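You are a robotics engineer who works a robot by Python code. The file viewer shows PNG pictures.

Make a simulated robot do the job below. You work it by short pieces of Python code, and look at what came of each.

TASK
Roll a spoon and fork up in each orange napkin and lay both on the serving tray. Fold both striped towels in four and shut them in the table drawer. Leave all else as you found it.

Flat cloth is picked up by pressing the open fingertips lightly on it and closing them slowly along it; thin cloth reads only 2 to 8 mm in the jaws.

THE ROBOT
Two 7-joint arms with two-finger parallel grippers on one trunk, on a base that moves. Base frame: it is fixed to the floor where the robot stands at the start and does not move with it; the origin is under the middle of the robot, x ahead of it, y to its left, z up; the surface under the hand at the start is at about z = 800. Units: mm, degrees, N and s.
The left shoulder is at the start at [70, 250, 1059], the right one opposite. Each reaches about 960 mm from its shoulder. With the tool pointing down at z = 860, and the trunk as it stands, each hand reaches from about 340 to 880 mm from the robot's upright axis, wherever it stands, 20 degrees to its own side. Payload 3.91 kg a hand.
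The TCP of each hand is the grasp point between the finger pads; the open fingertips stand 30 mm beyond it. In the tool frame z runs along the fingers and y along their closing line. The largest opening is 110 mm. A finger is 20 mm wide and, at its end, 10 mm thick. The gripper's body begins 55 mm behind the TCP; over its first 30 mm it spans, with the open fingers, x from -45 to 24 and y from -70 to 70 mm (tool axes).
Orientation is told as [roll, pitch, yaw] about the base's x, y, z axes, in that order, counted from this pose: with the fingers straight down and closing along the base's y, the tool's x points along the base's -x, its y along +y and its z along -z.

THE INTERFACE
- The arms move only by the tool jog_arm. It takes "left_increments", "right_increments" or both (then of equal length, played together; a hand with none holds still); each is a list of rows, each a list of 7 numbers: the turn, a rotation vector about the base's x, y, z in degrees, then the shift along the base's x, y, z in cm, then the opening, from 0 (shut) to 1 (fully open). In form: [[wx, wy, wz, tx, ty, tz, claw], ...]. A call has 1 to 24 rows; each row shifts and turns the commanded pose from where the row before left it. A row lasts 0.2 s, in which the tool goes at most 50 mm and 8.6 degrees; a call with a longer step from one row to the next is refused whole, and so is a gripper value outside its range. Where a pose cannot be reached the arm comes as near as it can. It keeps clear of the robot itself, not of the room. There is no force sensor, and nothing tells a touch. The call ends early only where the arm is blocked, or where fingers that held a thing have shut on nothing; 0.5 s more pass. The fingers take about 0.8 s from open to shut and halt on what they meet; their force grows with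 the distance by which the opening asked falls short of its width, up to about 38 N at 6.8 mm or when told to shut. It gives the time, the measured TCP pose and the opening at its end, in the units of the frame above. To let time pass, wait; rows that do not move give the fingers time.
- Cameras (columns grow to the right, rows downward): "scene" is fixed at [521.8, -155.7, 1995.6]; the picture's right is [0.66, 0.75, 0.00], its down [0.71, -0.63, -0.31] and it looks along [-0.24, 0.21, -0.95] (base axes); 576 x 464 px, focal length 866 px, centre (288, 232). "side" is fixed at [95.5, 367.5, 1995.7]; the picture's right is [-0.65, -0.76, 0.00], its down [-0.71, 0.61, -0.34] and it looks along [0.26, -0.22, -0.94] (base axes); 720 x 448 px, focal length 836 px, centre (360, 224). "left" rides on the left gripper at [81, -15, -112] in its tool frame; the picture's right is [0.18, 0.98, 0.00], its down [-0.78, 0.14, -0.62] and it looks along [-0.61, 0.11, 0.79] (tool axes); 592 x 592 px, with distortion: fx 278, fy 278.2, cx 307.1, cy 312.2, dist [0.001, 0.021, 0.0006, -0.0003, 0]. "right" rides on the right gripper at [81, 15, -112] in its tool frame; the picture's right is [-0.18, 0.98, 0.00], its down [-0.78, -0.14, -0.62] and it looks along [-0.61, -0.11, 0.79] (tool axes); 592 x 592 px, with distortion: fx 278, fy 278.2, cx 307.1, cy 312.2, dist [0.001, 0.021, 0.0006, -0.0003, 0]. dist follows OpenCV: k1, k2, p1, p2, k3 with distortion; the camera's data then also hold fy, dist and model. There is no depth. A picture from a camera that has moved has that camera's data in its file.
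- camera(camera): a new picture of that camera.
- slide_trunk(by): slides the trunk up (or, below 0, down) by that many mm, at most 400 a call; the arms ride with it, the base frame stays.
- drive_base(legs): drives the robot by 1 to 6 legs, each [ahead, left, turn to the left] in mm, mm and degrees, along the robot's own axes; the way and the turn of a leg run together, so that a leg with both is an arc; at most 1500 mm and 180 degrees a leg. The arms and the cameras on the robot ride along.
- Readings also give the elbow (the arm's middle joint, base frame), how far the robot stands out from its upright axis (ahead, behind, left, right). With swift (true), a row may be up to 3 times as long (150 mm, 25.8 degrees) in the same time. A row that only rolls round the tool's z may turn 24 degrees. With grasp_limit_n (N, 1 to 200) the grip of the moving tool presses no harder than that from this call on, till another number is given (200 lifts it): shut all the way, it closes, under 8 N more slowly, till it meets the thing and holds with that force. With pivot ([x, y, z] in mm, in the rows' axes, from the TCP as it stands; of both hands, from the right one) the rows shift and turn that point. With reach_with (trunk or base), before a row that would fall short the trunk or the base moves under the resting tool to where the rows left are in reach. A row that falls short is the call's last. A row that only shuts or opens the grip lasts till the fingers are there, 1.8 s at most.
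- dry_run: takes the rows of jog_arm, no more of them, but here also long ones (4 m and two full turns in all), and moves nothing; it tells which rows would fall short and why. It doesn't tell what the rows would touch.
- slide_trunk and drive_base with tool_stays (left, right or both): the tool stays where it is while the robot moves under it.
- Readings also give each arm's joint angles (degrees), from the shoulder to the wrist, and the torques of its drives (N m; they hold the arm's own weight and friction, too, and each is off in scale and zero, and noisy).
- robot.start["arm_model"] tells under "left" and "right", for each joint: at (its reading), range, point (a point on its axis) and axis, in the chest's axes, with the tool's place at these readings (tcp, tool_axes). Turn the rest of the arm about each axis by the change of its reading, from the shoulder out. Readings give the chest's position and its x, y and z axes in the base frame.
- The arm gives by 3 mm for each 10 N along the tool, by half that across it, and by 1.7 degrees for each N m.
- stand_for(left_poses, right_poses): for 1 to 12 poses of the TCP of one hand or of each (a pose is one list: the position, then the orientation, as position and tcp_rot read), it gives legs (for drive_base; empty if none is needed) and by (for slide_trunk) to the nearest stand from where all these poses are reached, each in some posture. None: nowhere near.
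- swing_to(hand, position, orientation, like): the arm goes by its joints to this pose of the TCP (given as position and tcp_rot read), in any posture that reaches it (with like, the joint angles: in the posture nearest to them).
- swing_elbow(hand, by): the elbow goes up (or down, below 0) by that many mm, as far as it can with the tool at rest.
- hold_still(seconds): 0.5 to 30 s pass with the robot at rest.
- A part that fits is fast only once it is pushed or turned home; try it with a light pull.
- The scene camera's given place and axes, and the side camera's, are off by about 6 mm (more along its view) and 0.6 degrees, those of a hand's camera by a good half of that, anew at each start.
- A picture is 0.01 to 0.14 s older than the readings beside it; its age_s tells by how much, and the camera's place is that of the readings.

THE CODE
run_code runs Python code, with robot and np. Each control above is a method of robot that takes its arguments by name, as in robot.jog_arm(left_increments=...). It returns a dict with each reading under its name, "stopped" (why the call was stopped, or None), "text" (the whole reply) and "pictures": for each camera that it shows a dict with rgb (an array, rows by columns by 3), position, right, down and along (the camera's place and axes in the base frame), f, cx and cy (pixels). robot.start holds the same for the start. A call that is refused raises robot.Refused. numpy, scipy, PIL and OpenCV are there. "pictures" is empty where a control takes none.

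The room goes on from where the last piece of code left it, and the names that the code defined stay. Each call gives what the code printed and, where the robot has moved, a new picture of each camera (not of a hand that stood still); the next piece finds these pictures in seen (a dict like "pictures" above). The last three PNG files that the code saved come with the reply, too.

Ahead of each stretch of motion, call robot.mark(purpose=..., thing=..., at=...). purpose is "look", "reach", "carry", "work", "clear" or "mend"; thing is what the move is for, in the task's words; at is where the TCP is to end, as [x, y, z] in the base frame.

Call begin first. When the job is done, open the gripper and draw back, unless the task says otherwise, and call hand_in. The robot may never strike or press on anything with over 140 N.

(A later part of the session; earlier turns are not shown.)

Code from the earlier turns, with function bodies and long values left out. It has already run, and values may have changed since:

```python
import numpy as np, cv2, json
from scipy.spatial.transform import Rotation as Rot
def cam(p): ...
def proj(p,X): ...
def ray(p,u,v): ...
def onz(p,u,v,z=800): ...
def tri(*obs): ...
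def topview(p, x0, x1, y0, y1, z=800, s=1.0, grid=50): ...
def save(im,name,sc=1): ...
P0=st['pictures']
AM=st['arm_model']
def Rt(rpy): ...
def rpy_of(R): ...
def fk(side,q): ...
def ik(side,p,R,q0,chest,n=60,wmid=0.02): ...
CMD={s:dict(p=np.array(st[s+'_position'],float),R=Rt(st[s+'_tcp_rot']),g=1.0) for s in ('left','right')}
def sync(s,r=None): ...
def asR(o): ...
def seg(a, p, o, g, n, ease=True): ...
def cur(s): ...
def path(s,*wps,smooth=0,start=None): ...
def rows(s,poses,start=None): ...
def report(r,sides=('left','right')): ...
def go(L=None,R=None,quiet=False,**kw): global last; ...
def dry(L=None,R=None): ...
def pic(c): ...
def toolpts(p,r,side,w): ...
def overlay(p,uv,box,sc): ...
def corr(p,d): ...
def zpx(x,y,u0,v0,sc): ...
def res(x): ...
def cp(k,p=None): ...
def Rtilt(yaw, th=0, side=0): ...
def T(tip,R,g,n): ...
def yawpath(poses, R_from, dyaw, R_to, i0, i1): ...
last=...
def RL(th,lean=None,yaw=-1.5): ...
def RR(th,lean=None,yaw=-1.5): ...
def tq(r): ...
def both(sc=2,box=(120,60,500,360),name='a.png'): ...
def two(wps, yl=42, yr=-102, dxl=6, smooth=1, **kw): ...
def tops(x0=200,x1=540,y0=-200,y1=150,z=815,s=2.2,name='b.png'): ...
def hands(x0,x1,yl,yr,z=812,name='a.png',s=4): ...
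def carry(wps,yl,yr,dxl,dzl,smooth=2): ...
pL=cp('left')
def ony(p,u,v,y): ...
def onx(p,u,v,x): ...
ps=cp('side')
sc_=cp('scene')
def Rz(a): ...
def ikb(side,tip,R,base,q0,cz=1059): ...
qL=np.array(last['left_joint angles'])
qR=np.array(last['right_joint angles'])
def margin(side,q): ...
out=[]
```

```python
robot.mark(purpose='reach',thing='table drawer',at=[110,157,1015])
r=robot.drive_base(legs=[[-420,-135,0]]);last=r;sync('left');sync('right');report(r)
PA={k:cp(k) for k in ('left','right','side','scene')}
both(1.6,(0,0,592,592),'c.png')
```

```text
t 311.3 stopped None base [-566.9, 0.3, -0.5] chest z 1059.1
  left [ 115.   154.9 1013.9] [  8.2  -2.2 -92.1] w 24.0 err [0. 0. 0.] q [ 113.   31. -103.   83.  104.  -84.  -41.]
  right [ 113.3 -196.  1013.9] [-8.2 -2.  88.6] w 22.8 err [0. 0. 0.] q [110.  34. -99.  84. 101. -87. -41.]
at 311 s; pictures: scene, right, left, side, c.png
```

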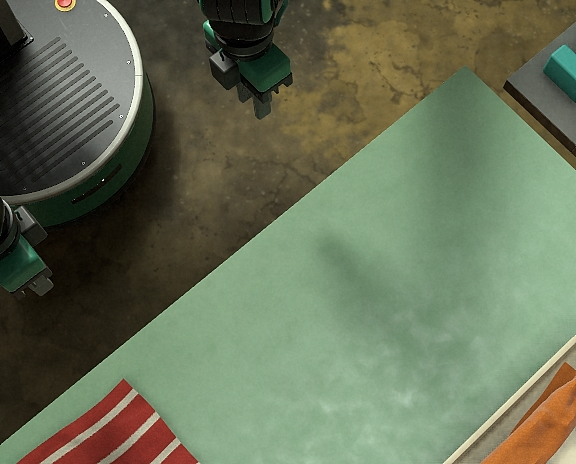

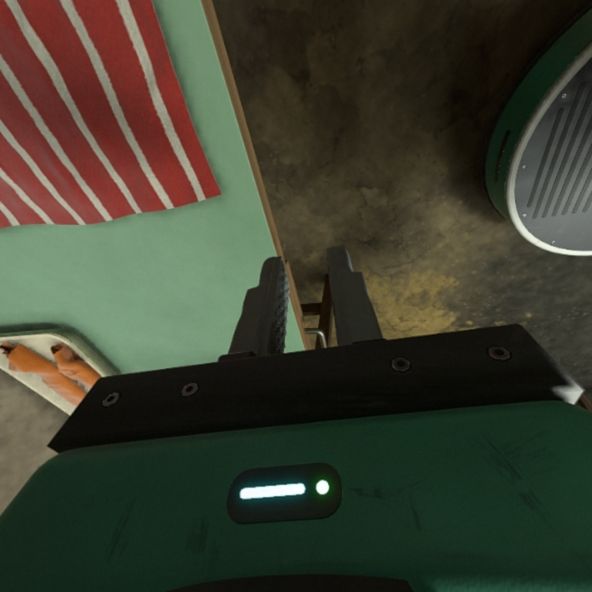

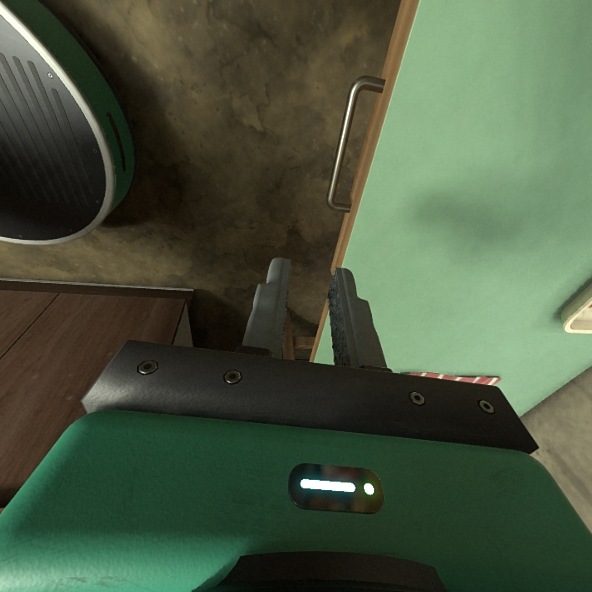

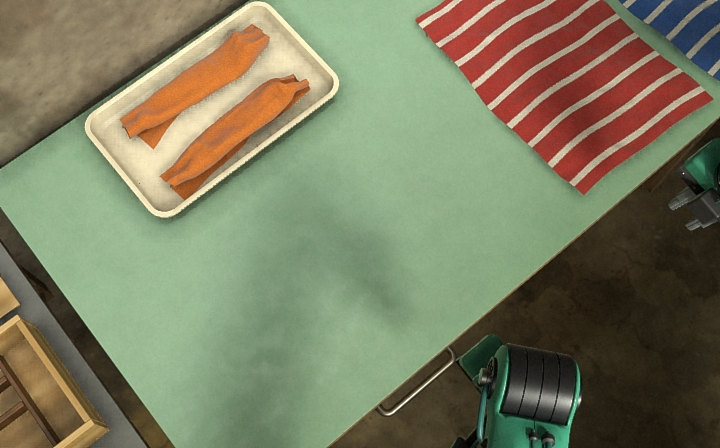

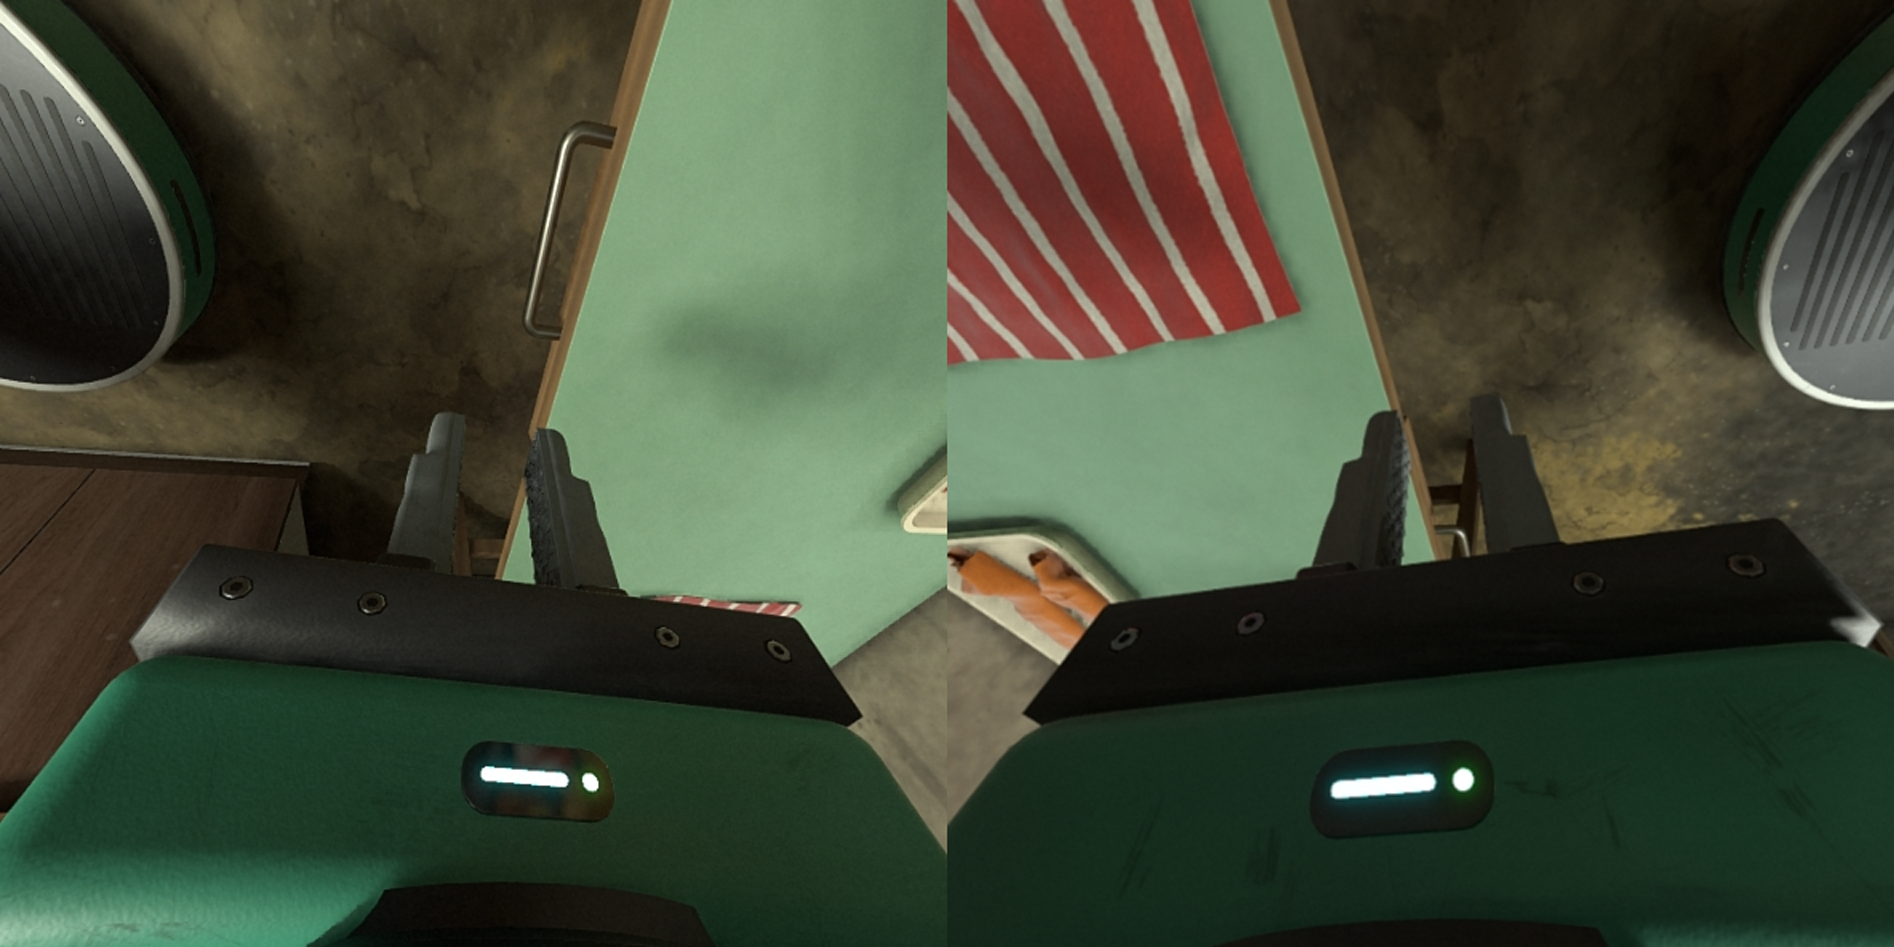

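```python
a,b,c=PA['left'],PA['side'],PA['right']
print('left bend',tri((a,358,82),(b,388.5,413.5)))
print('right bend',tri((a,332,205),(b,453,361)),tri((a,332,205),(c,321,332.5)),tri((a,332,205),(b,453,361),(c,321,332.5)))
print('table edge',onz(a,419,0,803).round(1),onz(a,345,265,803).round(1),onz(c,201,0,803).round(1))
print('edge bottom',onx(a,401,0,204).round(1),onx(c,212,0,204).round(1))
print('red corners',onz(c,221,194,806).round(1),onz(b,585,194,806).round(1),onz(b,713,99,806).round(1),onz(b,416,20,806).round(1))
save(np.hstack([cv2.resize(a['rgb'][60:230,300:410],None,fx=5,fy=5,interpolation=cv2.INTER_CUBIC),cv2.resize(b['rgb'][278:448,360:470],None,fx=5,fy=5,interpolation=cv2.INTER_CUBIC),cv2.resize(c['rgb'][200:370,260:370],None,fx=5,fy=5,interpolation=cv2.INTER_CUBIC)]),'a.png')
```

```text
left bend (array([181.95551164, 240.87322193, 776.22586331]), [3.3, 3.3])
right bend (array([183.33743247, 114.75002865, 754.64581079]), [3.7, 3.7]) (array([188.76529524, 110.47861844, 731.8672857 ]), [2.6, 2.6]) (array([186.45932885, 108.94204044, 733.67462529]), [4.8, 4.0, 1.0])
table edge [207.8 295.2 803. ] [207.   56.7 803. ] [ 197.5 -329.9  803. ]
edge bottom [204.  298.2 771.9] [ 204.  -336.   757.9]
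red corners [ 241.9 -194.2  806. ] [ 237.5 -206.7  806. ] [ 220.8 -481.3  806. ] [ 638.8 -214.8  806. ]
at 311 s; pictures: a.png
```

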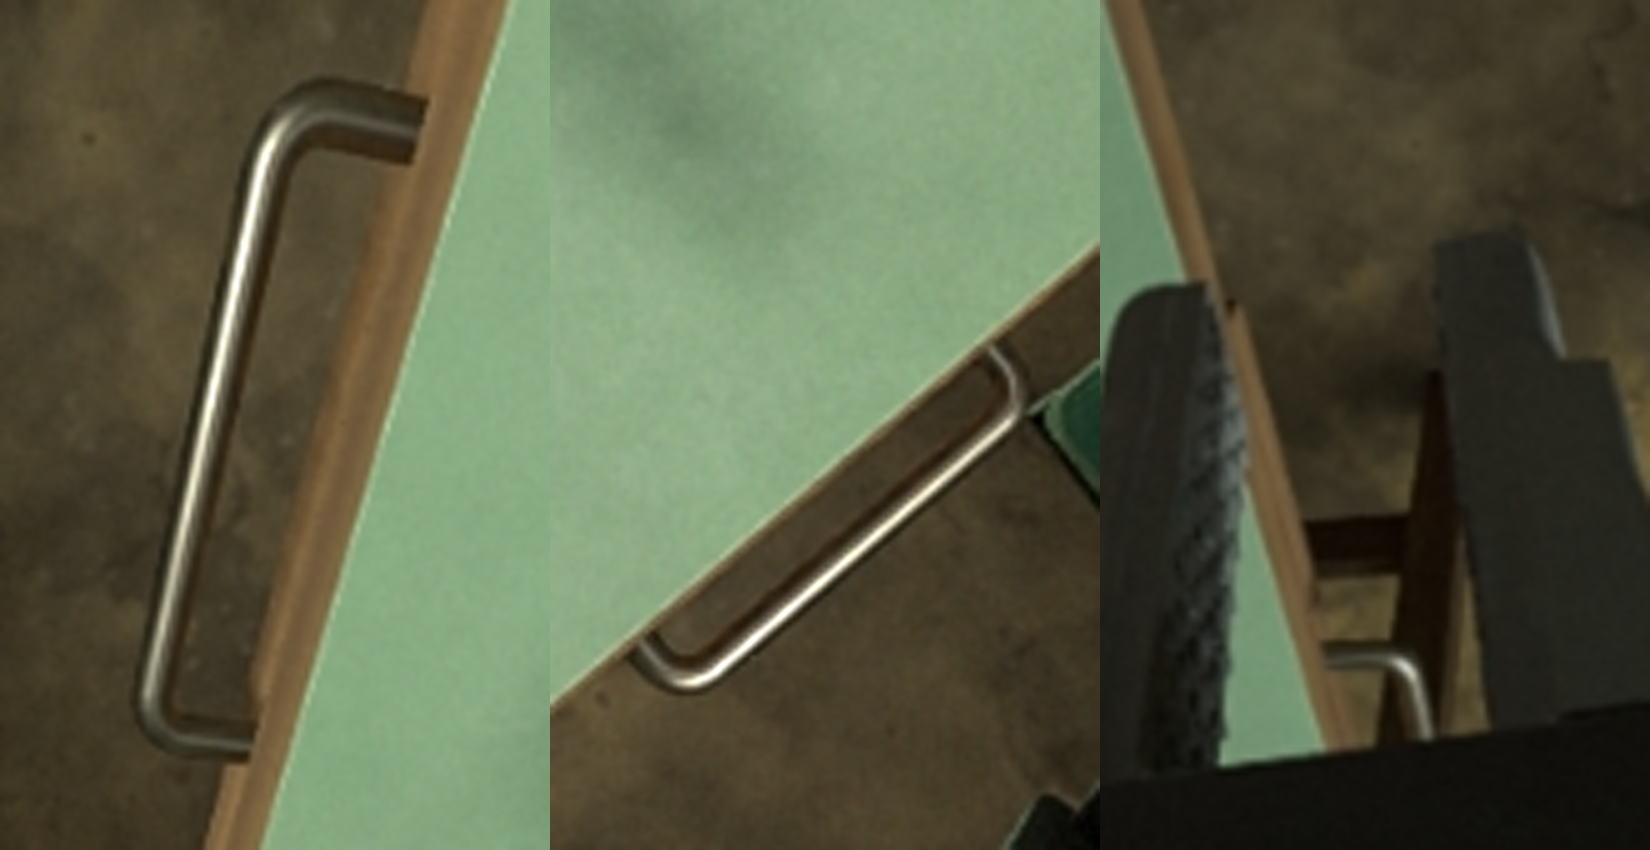

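```python
robot.mark(purpose='reach',thing='table drawer handle',at=[175,171,738])
Rh=RL(60,lean=0,yaw=0)
pl=path('left',T([112,165,850],RL(35,lean=1,yaw=0),36,4),T([148,172,754],Rh,40,5),smooth=1)
go(L=pl)
a2=cp('left')
save(pic('left')['rgb'][0:400,150:520],'a.png',2.5)
```

```text
t 314.2 stopped None base [-567.1, 0.2, -0.5] chest z 1058.2
  left [121.4 171.9 770.3] [ 59.9   0.  -90. ] w 39.0 err [-0.6 -0.1  1.3] q [  88.   38. -117.  106.   11.  -62.   16.]
at 314 s; pictures: scene, left, side, a.png
```

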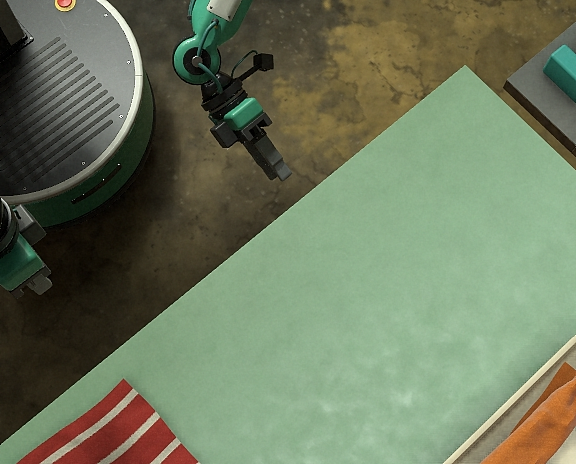

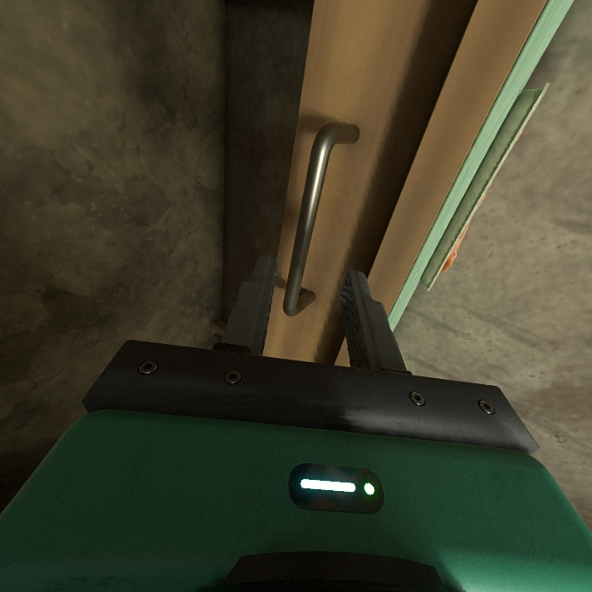

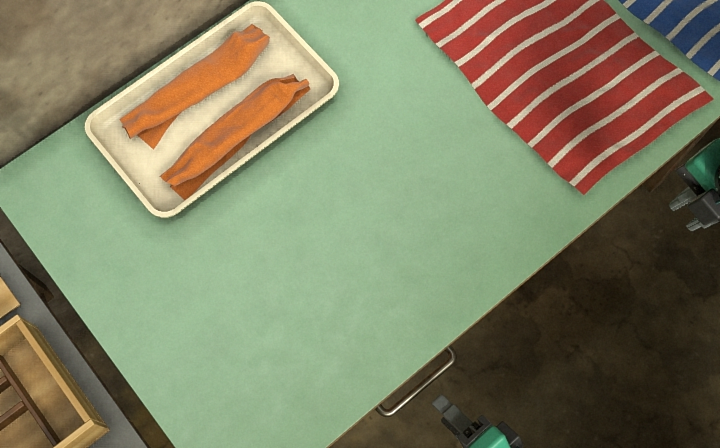

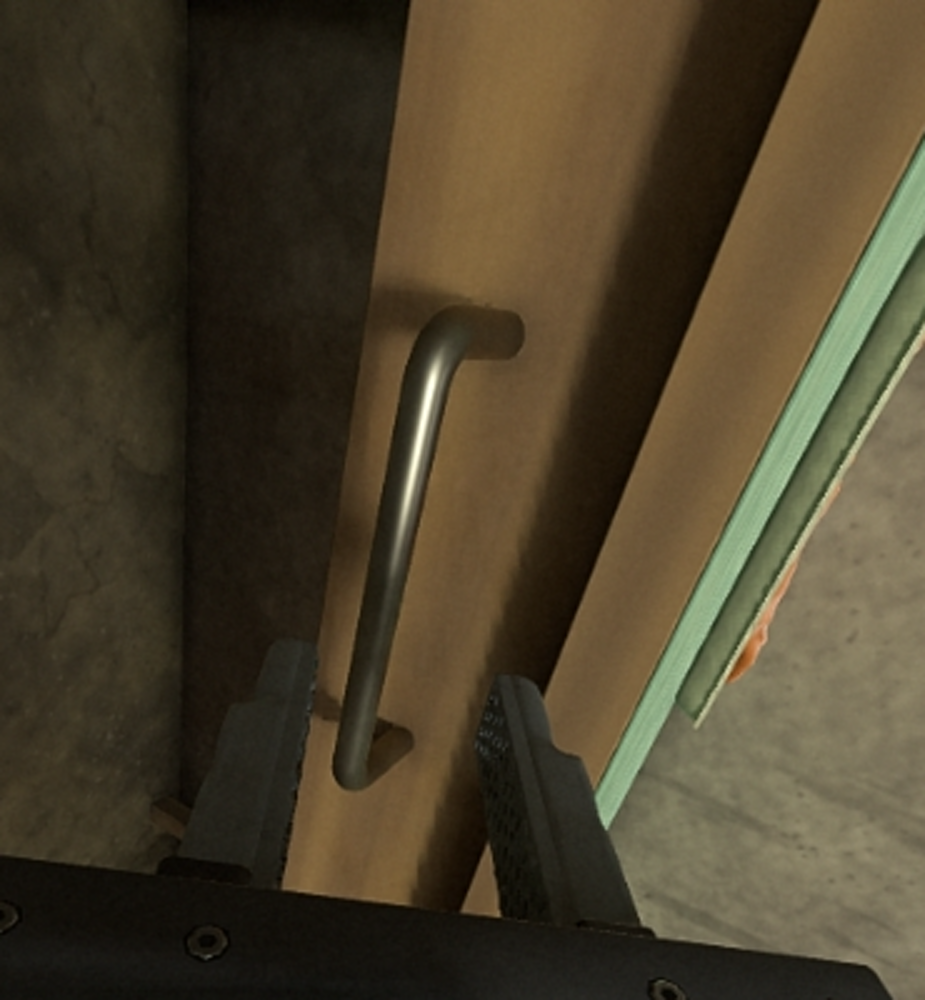

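```python
print(tri((a,357,83),(a2,326,135)),tri((a,332,206),(a2,290.5,310)))
def plane(p,uv1,uv2):
    C,r1=ray(p,*uv1);_,r2=ray(p,*uv2);n=np.cross(r1,r2);return n/np.linalg.norm(n),C
n1,C1=plane(a,(351,100),(331,195));n2,C2=plane(a2,(320,160),(292,295))
d=np.cross(n1,n2);print('dir',d/np.linalg.norm(d))
print(np.linalg.solve(np.array([n1,n2,[0,1,0]]),[n1@C1,n2@C2,171]))
print('root',ony(a2,352,133,236).round(1),ony(a2,309,298,108).round(1))
for x in (222,228): print('front bottom',onx(a2,313,0,x).round(),onx(a2,265,355,x).round())
print('top underside',onx(a2,477,0,207).round(),onx(a2,368,277,207).round())
```

```text
(array([192.77712947, 240.37740266, 725.84454584]), [2.7, 2.7]) (array([193.01715317, 104.53593566, 723.30425722]), [1.7, 1.7])
dir [-0.00747972 -0.99971077 -0.02285679]
[189.63649349 171.         724.85583571]
root [279.7 236.  706.5] [213.8 108.  729.1]
front bottom [222. 295. 687.] [222.  -8. 684.]
front bottom [228. 296. 683.] [228. -16. 680.]
top underside [207. 296. 778.] [207. 155. 776.]
at 314 s; pictures: none, as the robot has not moved
```

```python
go(L=path('left',T([202.5,171,717],Rh,30,4),T([202.5,171,717],Rh,0,4)),grasp_limit_n=200)
print(last['left_joint torques'])
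if last['left_gripper_width']>5:
    robot.mark(purpose='work',thing='table drawer',at=[-3,171,732])
    go(L=path('left',T([22,171,717],Rh,0,9)))
    print(last['left_joint torques'])
```

```text
t 316.8 stopped None base [-567.1, 0.2, -0.5] chest z 1059.5
  left [175.8 170.3 733.1] [ 60.1   0.3 -90.3] w 11.7 err [-0.7 -0.7  1.1] q [  84.   33. -117.   93.   10.  -54.   17.]
[22.69, 2.02, 8.27, -0.01, -0.56, -0.55, 0.17]
t 319.0 stopped None base [-567.1, 0.2, -0.5] chest z 1059.3
  left [ -1.3 171.9 732.5] [ 60.5   0.3 -90. ] w 11.7 err [2.7 0.9 0.5] q [  81.   42. -121.  122.   -1.  -78.   23.]
[15.99, 1.06, 6.41, 5.26, -0.33, -0.08, 0.2]
at 319 s; pictures: scene, left, side
```

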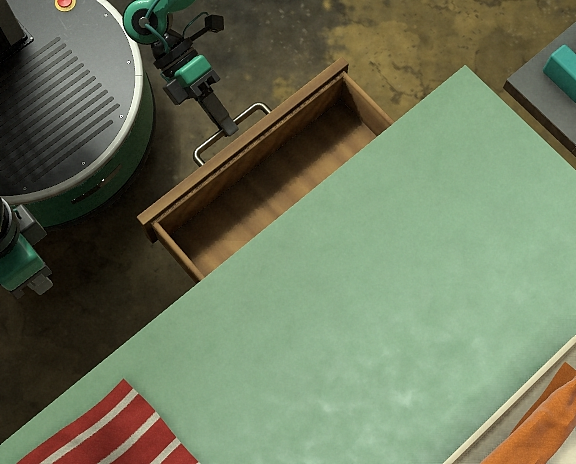

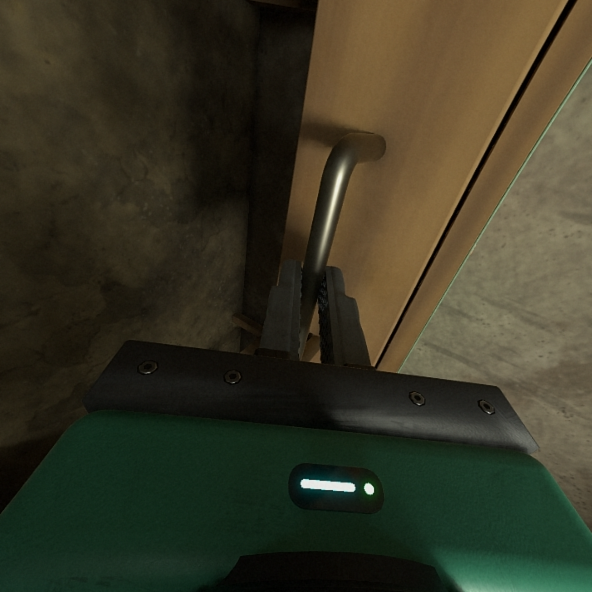

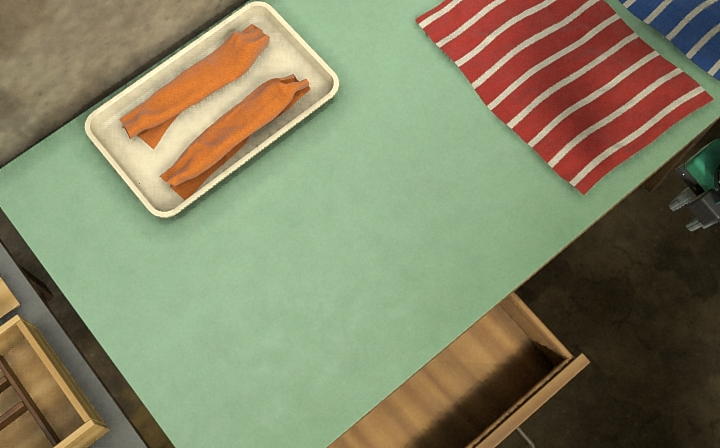

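```python
robot.mark(purpose='work',thing='table drawer',at=[-125,171,732])
for x in (-18,-48,-75,-100):
    go(L=path('left',T([x,171,717],Rh,0,3)))
    e=last['left_position'][0]-CMD['left']['p'][0]
    if e>6.5 or last['left_gripper_width']<8 or last['stopped']: break
save(np.hstack([topview(cp('side'),-150,260,-100,450,z=768,s=1.6),topview(cp('scene'),-150,260,-100,450,z=768,s=1.6)]),'b.png')
```

```text
t 320.0 stopped None base [-567.1, 0.2, -0.5] chest z 1058.0
  left [-41.6 172.4 732.1] [ 60.4   0.3 -90. ] w 11.7 err [2.4 1.4 0.1] q [  80.   42. -122.  128.   -4.  -83.   24.]
t 320.9 stopped None base [-567.1, 0.2, -0.5] chest z 1058.2
  left [-70.9 172.4 732.2] [ 60.4   0.3 -90. ] w 11.7 err [3.1 1.4 0.2] q [  78.   43. -123.  132.   -6.  -87.   24.]
t 321.9 stopped None base [-567.1, 0.2, -0.5] chest z 1059.5
  left [-98.5 172.9 732.1] [ 60.3   0.3 -89.9] w 11.7 err [2.5 1.9 0.1] q [  76.   42. -125.  135.   -8.  -91.   25.]
t 322.8 stopped None base [-566.7, 0.2, -0.5] chest z 1059.3
  left [-114.8  173.   732.1] [ 60.6   0.3 -89.9] w 11.7 err [11.2  2.   0.1] q [  74.   42. -125.  137.  -11.  -94.   25.]
at 323 s; pictures: scene, left, side, b.png
```

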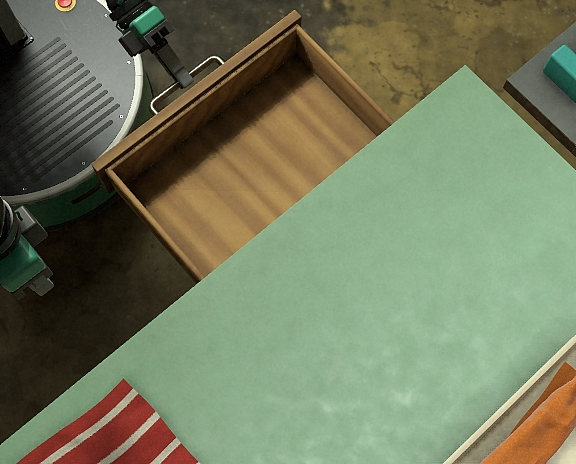

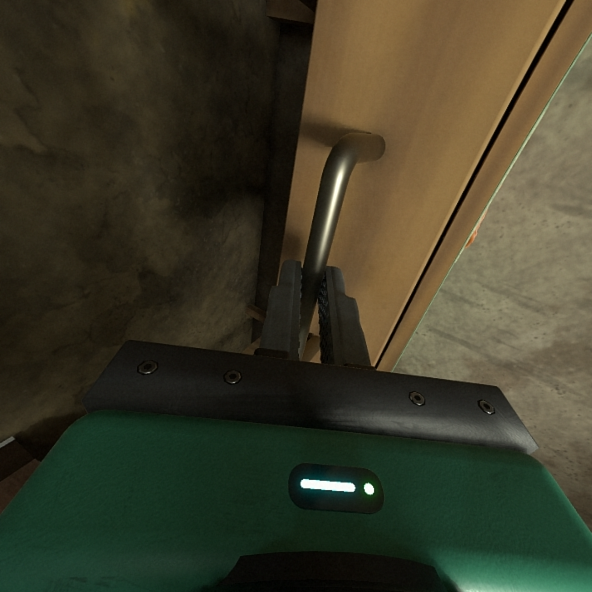

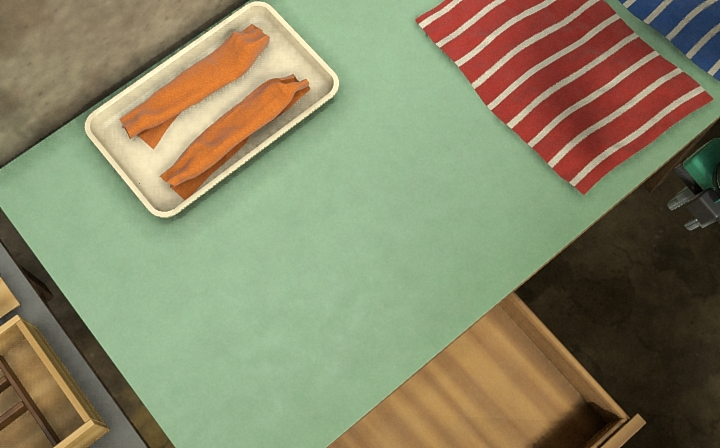

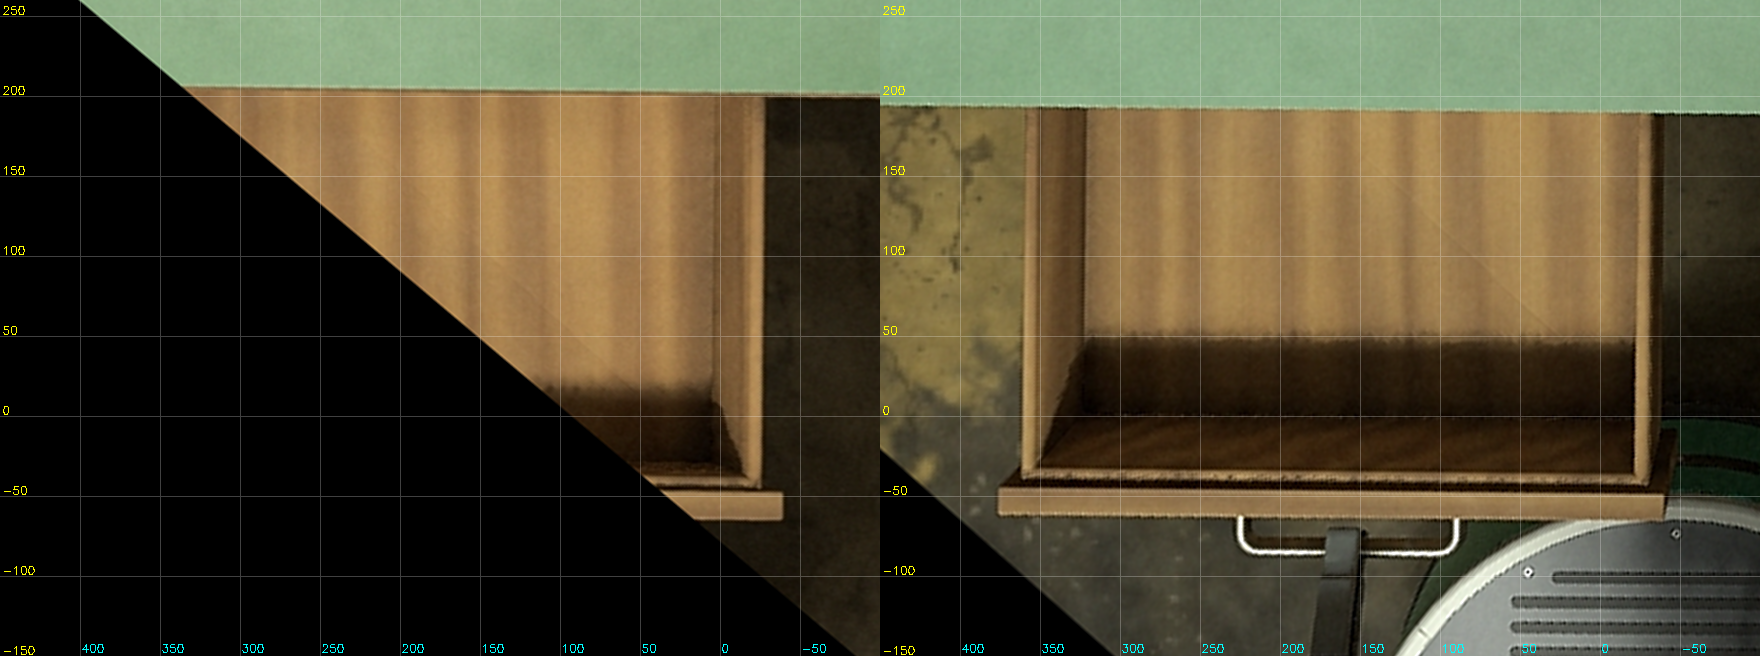

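```python
S1=(-110,-225,-20)
def base_now(): return tuple(last['robot x, y, heading'])
def rel_pose(tip,R,S,B=None):
    # the world pose now that becomes (tip,R) once the base stands at S
    B=B or base_now();M=Rz(B[2]-S[2])
    return M@(np.array(tip,float)-[S[0],S[1],0])+[B[0],B[1],0],M@R
def leg_to(S,B=None):
    B=B or base_now();d=Rz(-B[2])@np.array([S[0]-B[0],S[1]-B[1],0]);return [float(d[0]),float(d[1]),float(S[2]-B[2])]
Ry0=Rt([0,0,-2])
tl,Rl=rel_pose([588,-482,930],Ry0,S1);tr,Rr_=rel_pose([262,-472,930],Ry0,S1);print(tl,tr,leg_to(S1))
robot.mark(purpose='clear',thing='table drawer handle',at=[-150,171,760])
go(L=path('left',T([-87,172,717.5],Rh,0,1),T([-87,172,717.5],Rh,32,3),T([-120,172,738],Rh,32,3)))
pl=path('left',T([-122,172,850],RL(35,lean=0,yaw=15),28,5),T([0,110,930],Rt([0,0,-35]),24,7),T(tl,Rl,24,8),smooth=2)
pr=path('right',T(tr,Rr_,24,20))
dry(L=pl,R=pr)
```

```text
[177.05212361  -9.06167547 930.        ] [-133.58707108 -108.45629666  930.        ] [458.6478260576408, -221.20601631194398, -19.5]
t 324.7 stopped None base [-567.0, 0.2, -0.5] chest z 1059.7
  left [-146.7  172.6  754. ] [ 60.    0.  -89.9] w 31.8 err [-0.7  0.6  1. ] q [  72.   44. -123.  142.  -11.  -99.   22.]
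left hand would fall short: row 1, 2, 3, 4, 5, 6, 7 (row 1: joint 4 at its end (1 is at the shoulder); short by 5.0 mm and 1.0 degrees; another posture of the arm reaches the last pose; with reach_with the robot looks for a place from which the rows are in reach)
at 325 s; pictures: scene, left, side
```

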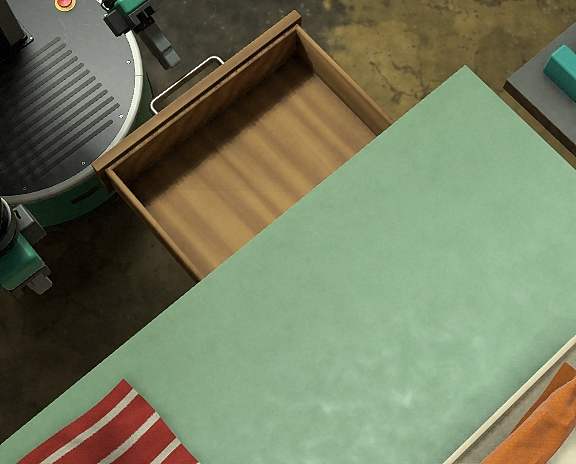

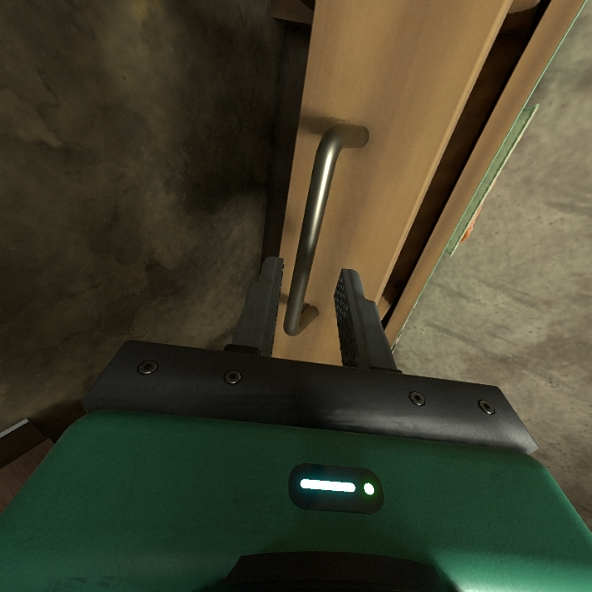

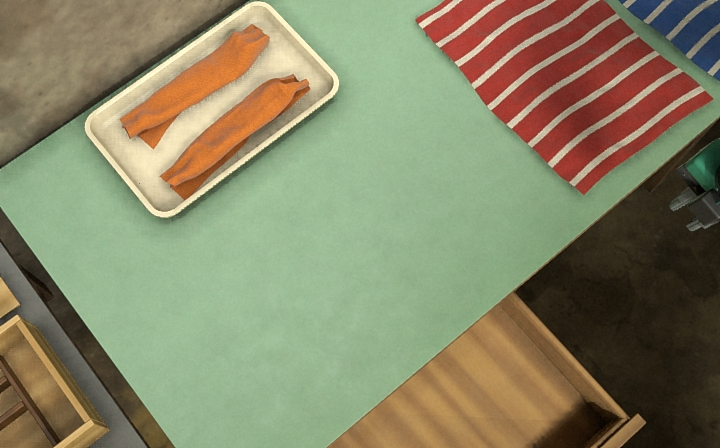

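```python
robot.mark(purpose='reach',thing='red striped towel',at=[262,-472,960])
pl=path('left',T([-116,172,790],RL(28,lean=0,yaw=0),26,5),T([-50,150,890],Rt([0,0,-60]),24,6),T(tl,Rl,24,12),smooth=1)
pr=path('right',T(tr,Rr_,24,23))
r=dry(L=pl,R=pr)
if 'every row' in r['text']:
    go(L=pl,R=pr)
    r=robot.drive_base(legs=[leg_to(S1)]);last=r;sync('left');sync('right');report(r)
    both(1.6,(0,0,592,592),'c.png')
```

```text
left hand would fall short: row 2 (row 2: joint 4 at its end (1 is at the shoulder); short by 8.0 mm and 4.0 degrees; another posture of the arm reaches the last pose; with reach_with the robot looks for a place from which the rows are in reach)
at 325 s; pictures: scene, side
```

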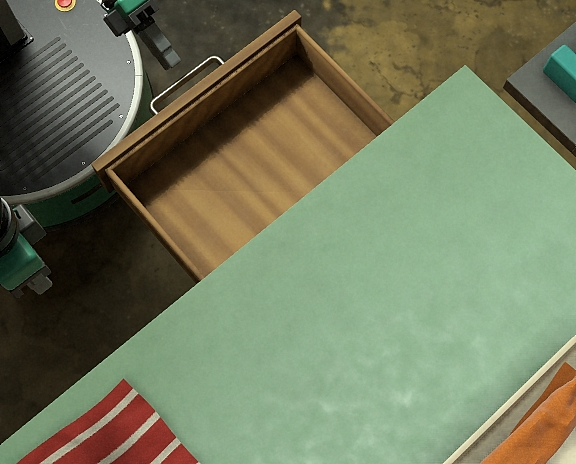

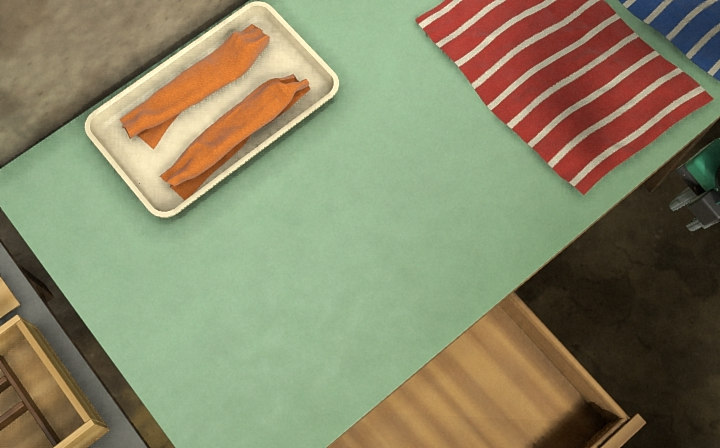

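```python
pl=path('left',T([-119,120,752],RL(48,lean=0,yaw=0),28,3),T([-108,80,810],RL(22,lean=0,yaw=8),26,4),T([-20,50,895],Rt([0,0,-50]),24,6),T(tl,Rl,24,11),smooth=1)
pr=path('right',T(tr,Rr_,24,24))
r=dry(L=pl,R=pr)
if 'every row' in r['text']:
    go(L=pl,R=pr)
    r=robot.drive_base(legs=[leg_to(S1)]);last=r;sync('left');sync('right');report(r)
    both(1.6,(0,0,592,592),'c.png')
```

```text
every row is in reach
t 330.6 stopped None base [-567.1, 0.2, -0.5] chest z 1058.9
  left [177. -10. 961.] [ 0.2 -0.1 17.3] w 25.8 err [-0.1 -0.9  1. ] q [  94.    1.  -79.   46.   84. -101.   63.]
  right [-134.6 -108.7  960.6] [ 0.   0.  17.5] w 22.8 err [-1.  -0.2  0.6] q [ 117.   35. -104.  124.  110.  -80.   66.]
t 338.0 stopped stopped in leg 1: the robot was blocked (the scanner: something stands in the base's way); the commanded pose is now the measured one base [-191.1, -272.6, -18.8] chest z 1058.8
  left [ 517.1 -515.7  961. ] [ 0.2 -0.1 -0.9] w 25.8 err [0. 0. 0.] q [  94.    2.  -79.   47.   84. -101.   63.]
  right [ 191.5 -512.7  960.3] [ 0.   0.  -0.7] w 22.8 err [0. 0. 0.] q [ 117.   35. -104.  124.  109.  -80.   66.]
at 338 s; pictures: scene, right, left, side, c.png
```

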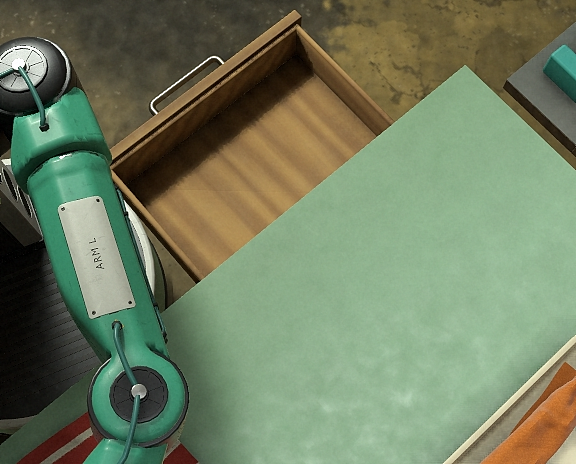

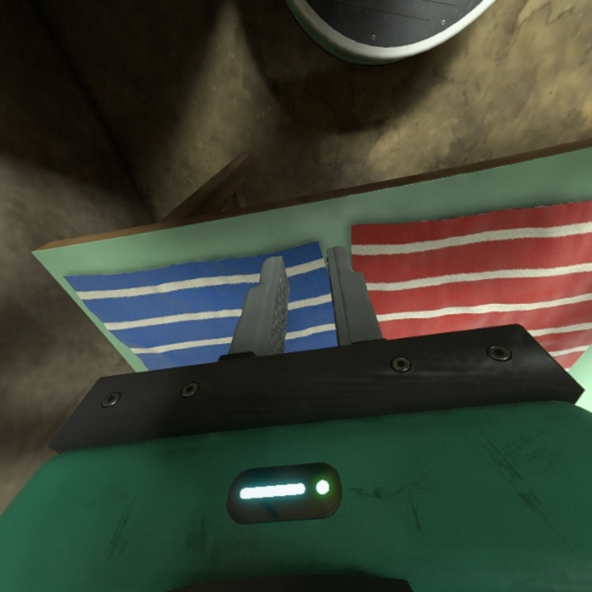

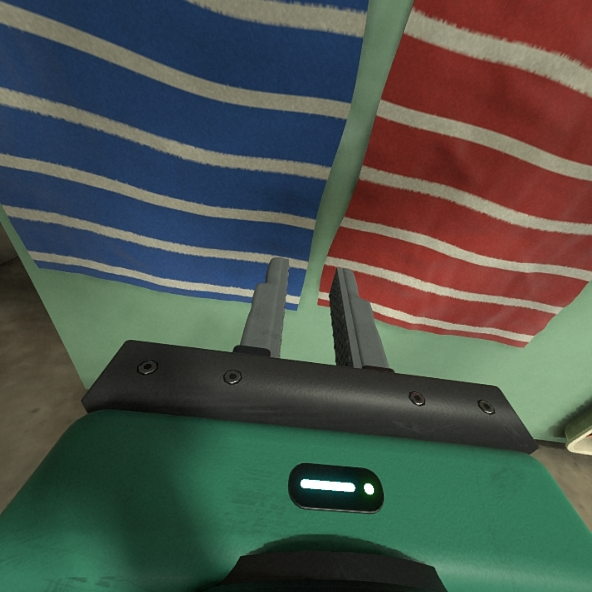

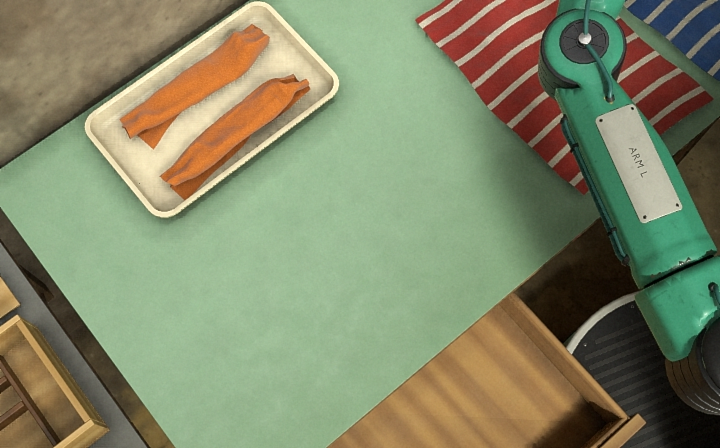

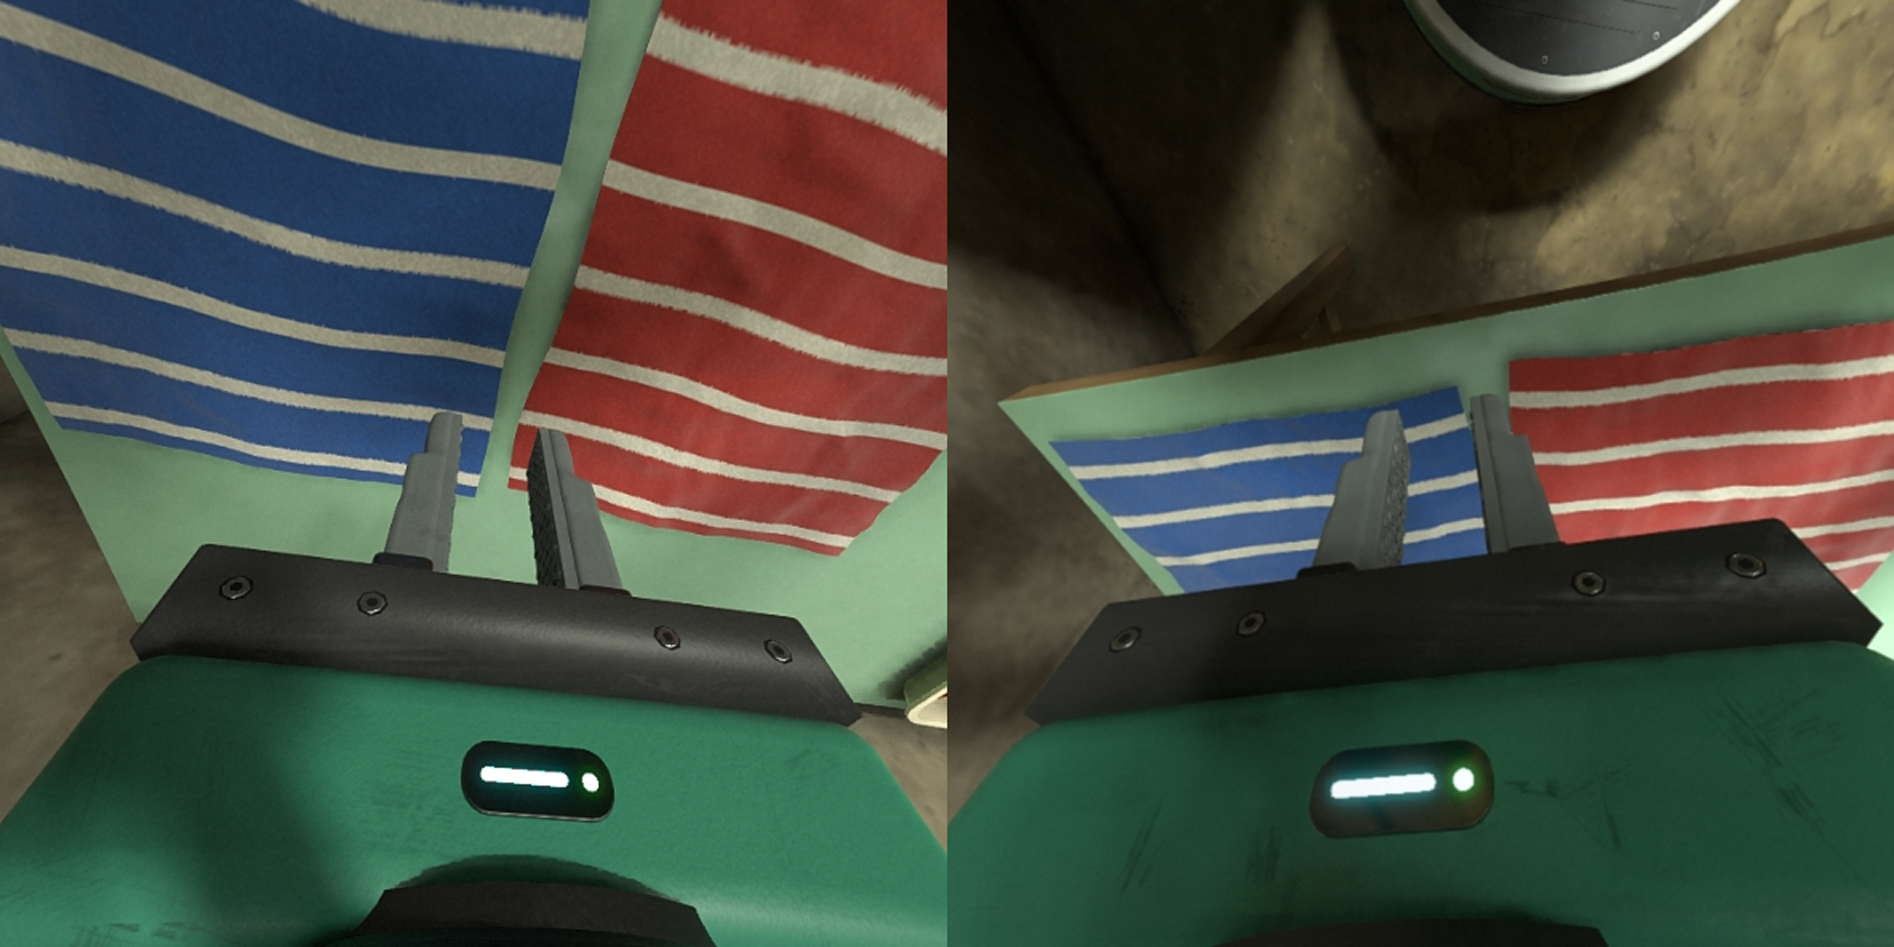

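```python
PB={k:cp(k) for k in ('left','right')}
a,c=PB['left'],PB['right']
print('red far-right',onz(a,318,305,805).round(),'far-left',onz(a,525,347,805).round(),'near-right',onz(c,351.5,225,805).round())
print('blue far-left',onz(a,297,310,805).round(),'far-right',onz(a,39,268,805).round(),'near-left',onz(c,318,241,805).round(),'near-right',onz(c,64,277,805).round())
def leg_to(S,B=None):
    B=B or base_now();d=(Rz(-B[2])@np.array([S[0]-B[0],S[1]-B[1],0]))[:2];t=np.radians(S[2]-B[2])
    if abs(t)>1e-4:
        V=np.array([[np.sin(t),-(1-np.cos(t))],[1-np.cos(t),np.sin(t)]])/t;d=np.linalg.solve(V,d)
    return [float(d[0]),float(d[1]),float(S[2]-B[2])]
S1=(-112,-226,-19)
r=robot.drive_base(legs=[leg_to(S1)]);last=r;sync('left');sync('right');report(r)
def tv2(x0,x1,y0,y1,z=805,s=2,name='a.png',grid=50):
    save(np.hstack([topview(cp('left'),x0,x1,y0,y1,z=z,s=s,grid=grid),topview(cp('right'),x0,x1,y0,y1,z=z,s=s,grid=grid)]),name)
tv2(180,680,-600,-160,s=2)
```

```text
red far-right [ 627. -487.  805.] far-left [ 649. -202.  805.] near-right [ 224. -474.  805.]
blue far-left [ 638. -510.  805.] far-right [ 628. -791.  805.] near-left [ 234. -508.  805.] near-right [ 223. -783.  805.]
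t 339.5 stopped None base [-111.6, -224.5, -18.7] chest z 1058.7
  left [ 596.9 -469.8  959.8] [ 0.2  0.  -1. ] w 25.8 err [0. 0. 0.] q [  94.    2.  -79.   47.   84. -101.   63.]
  right [ 271.3 -466.1  959.7] [ 0.   0.1 -0.8] w 22.8 err [0. 0. 0.] q [ 117.   35. -104.  124.  109.  -80.   66.]
at 339 s; pictures: scene, right, left, side, a.png
```

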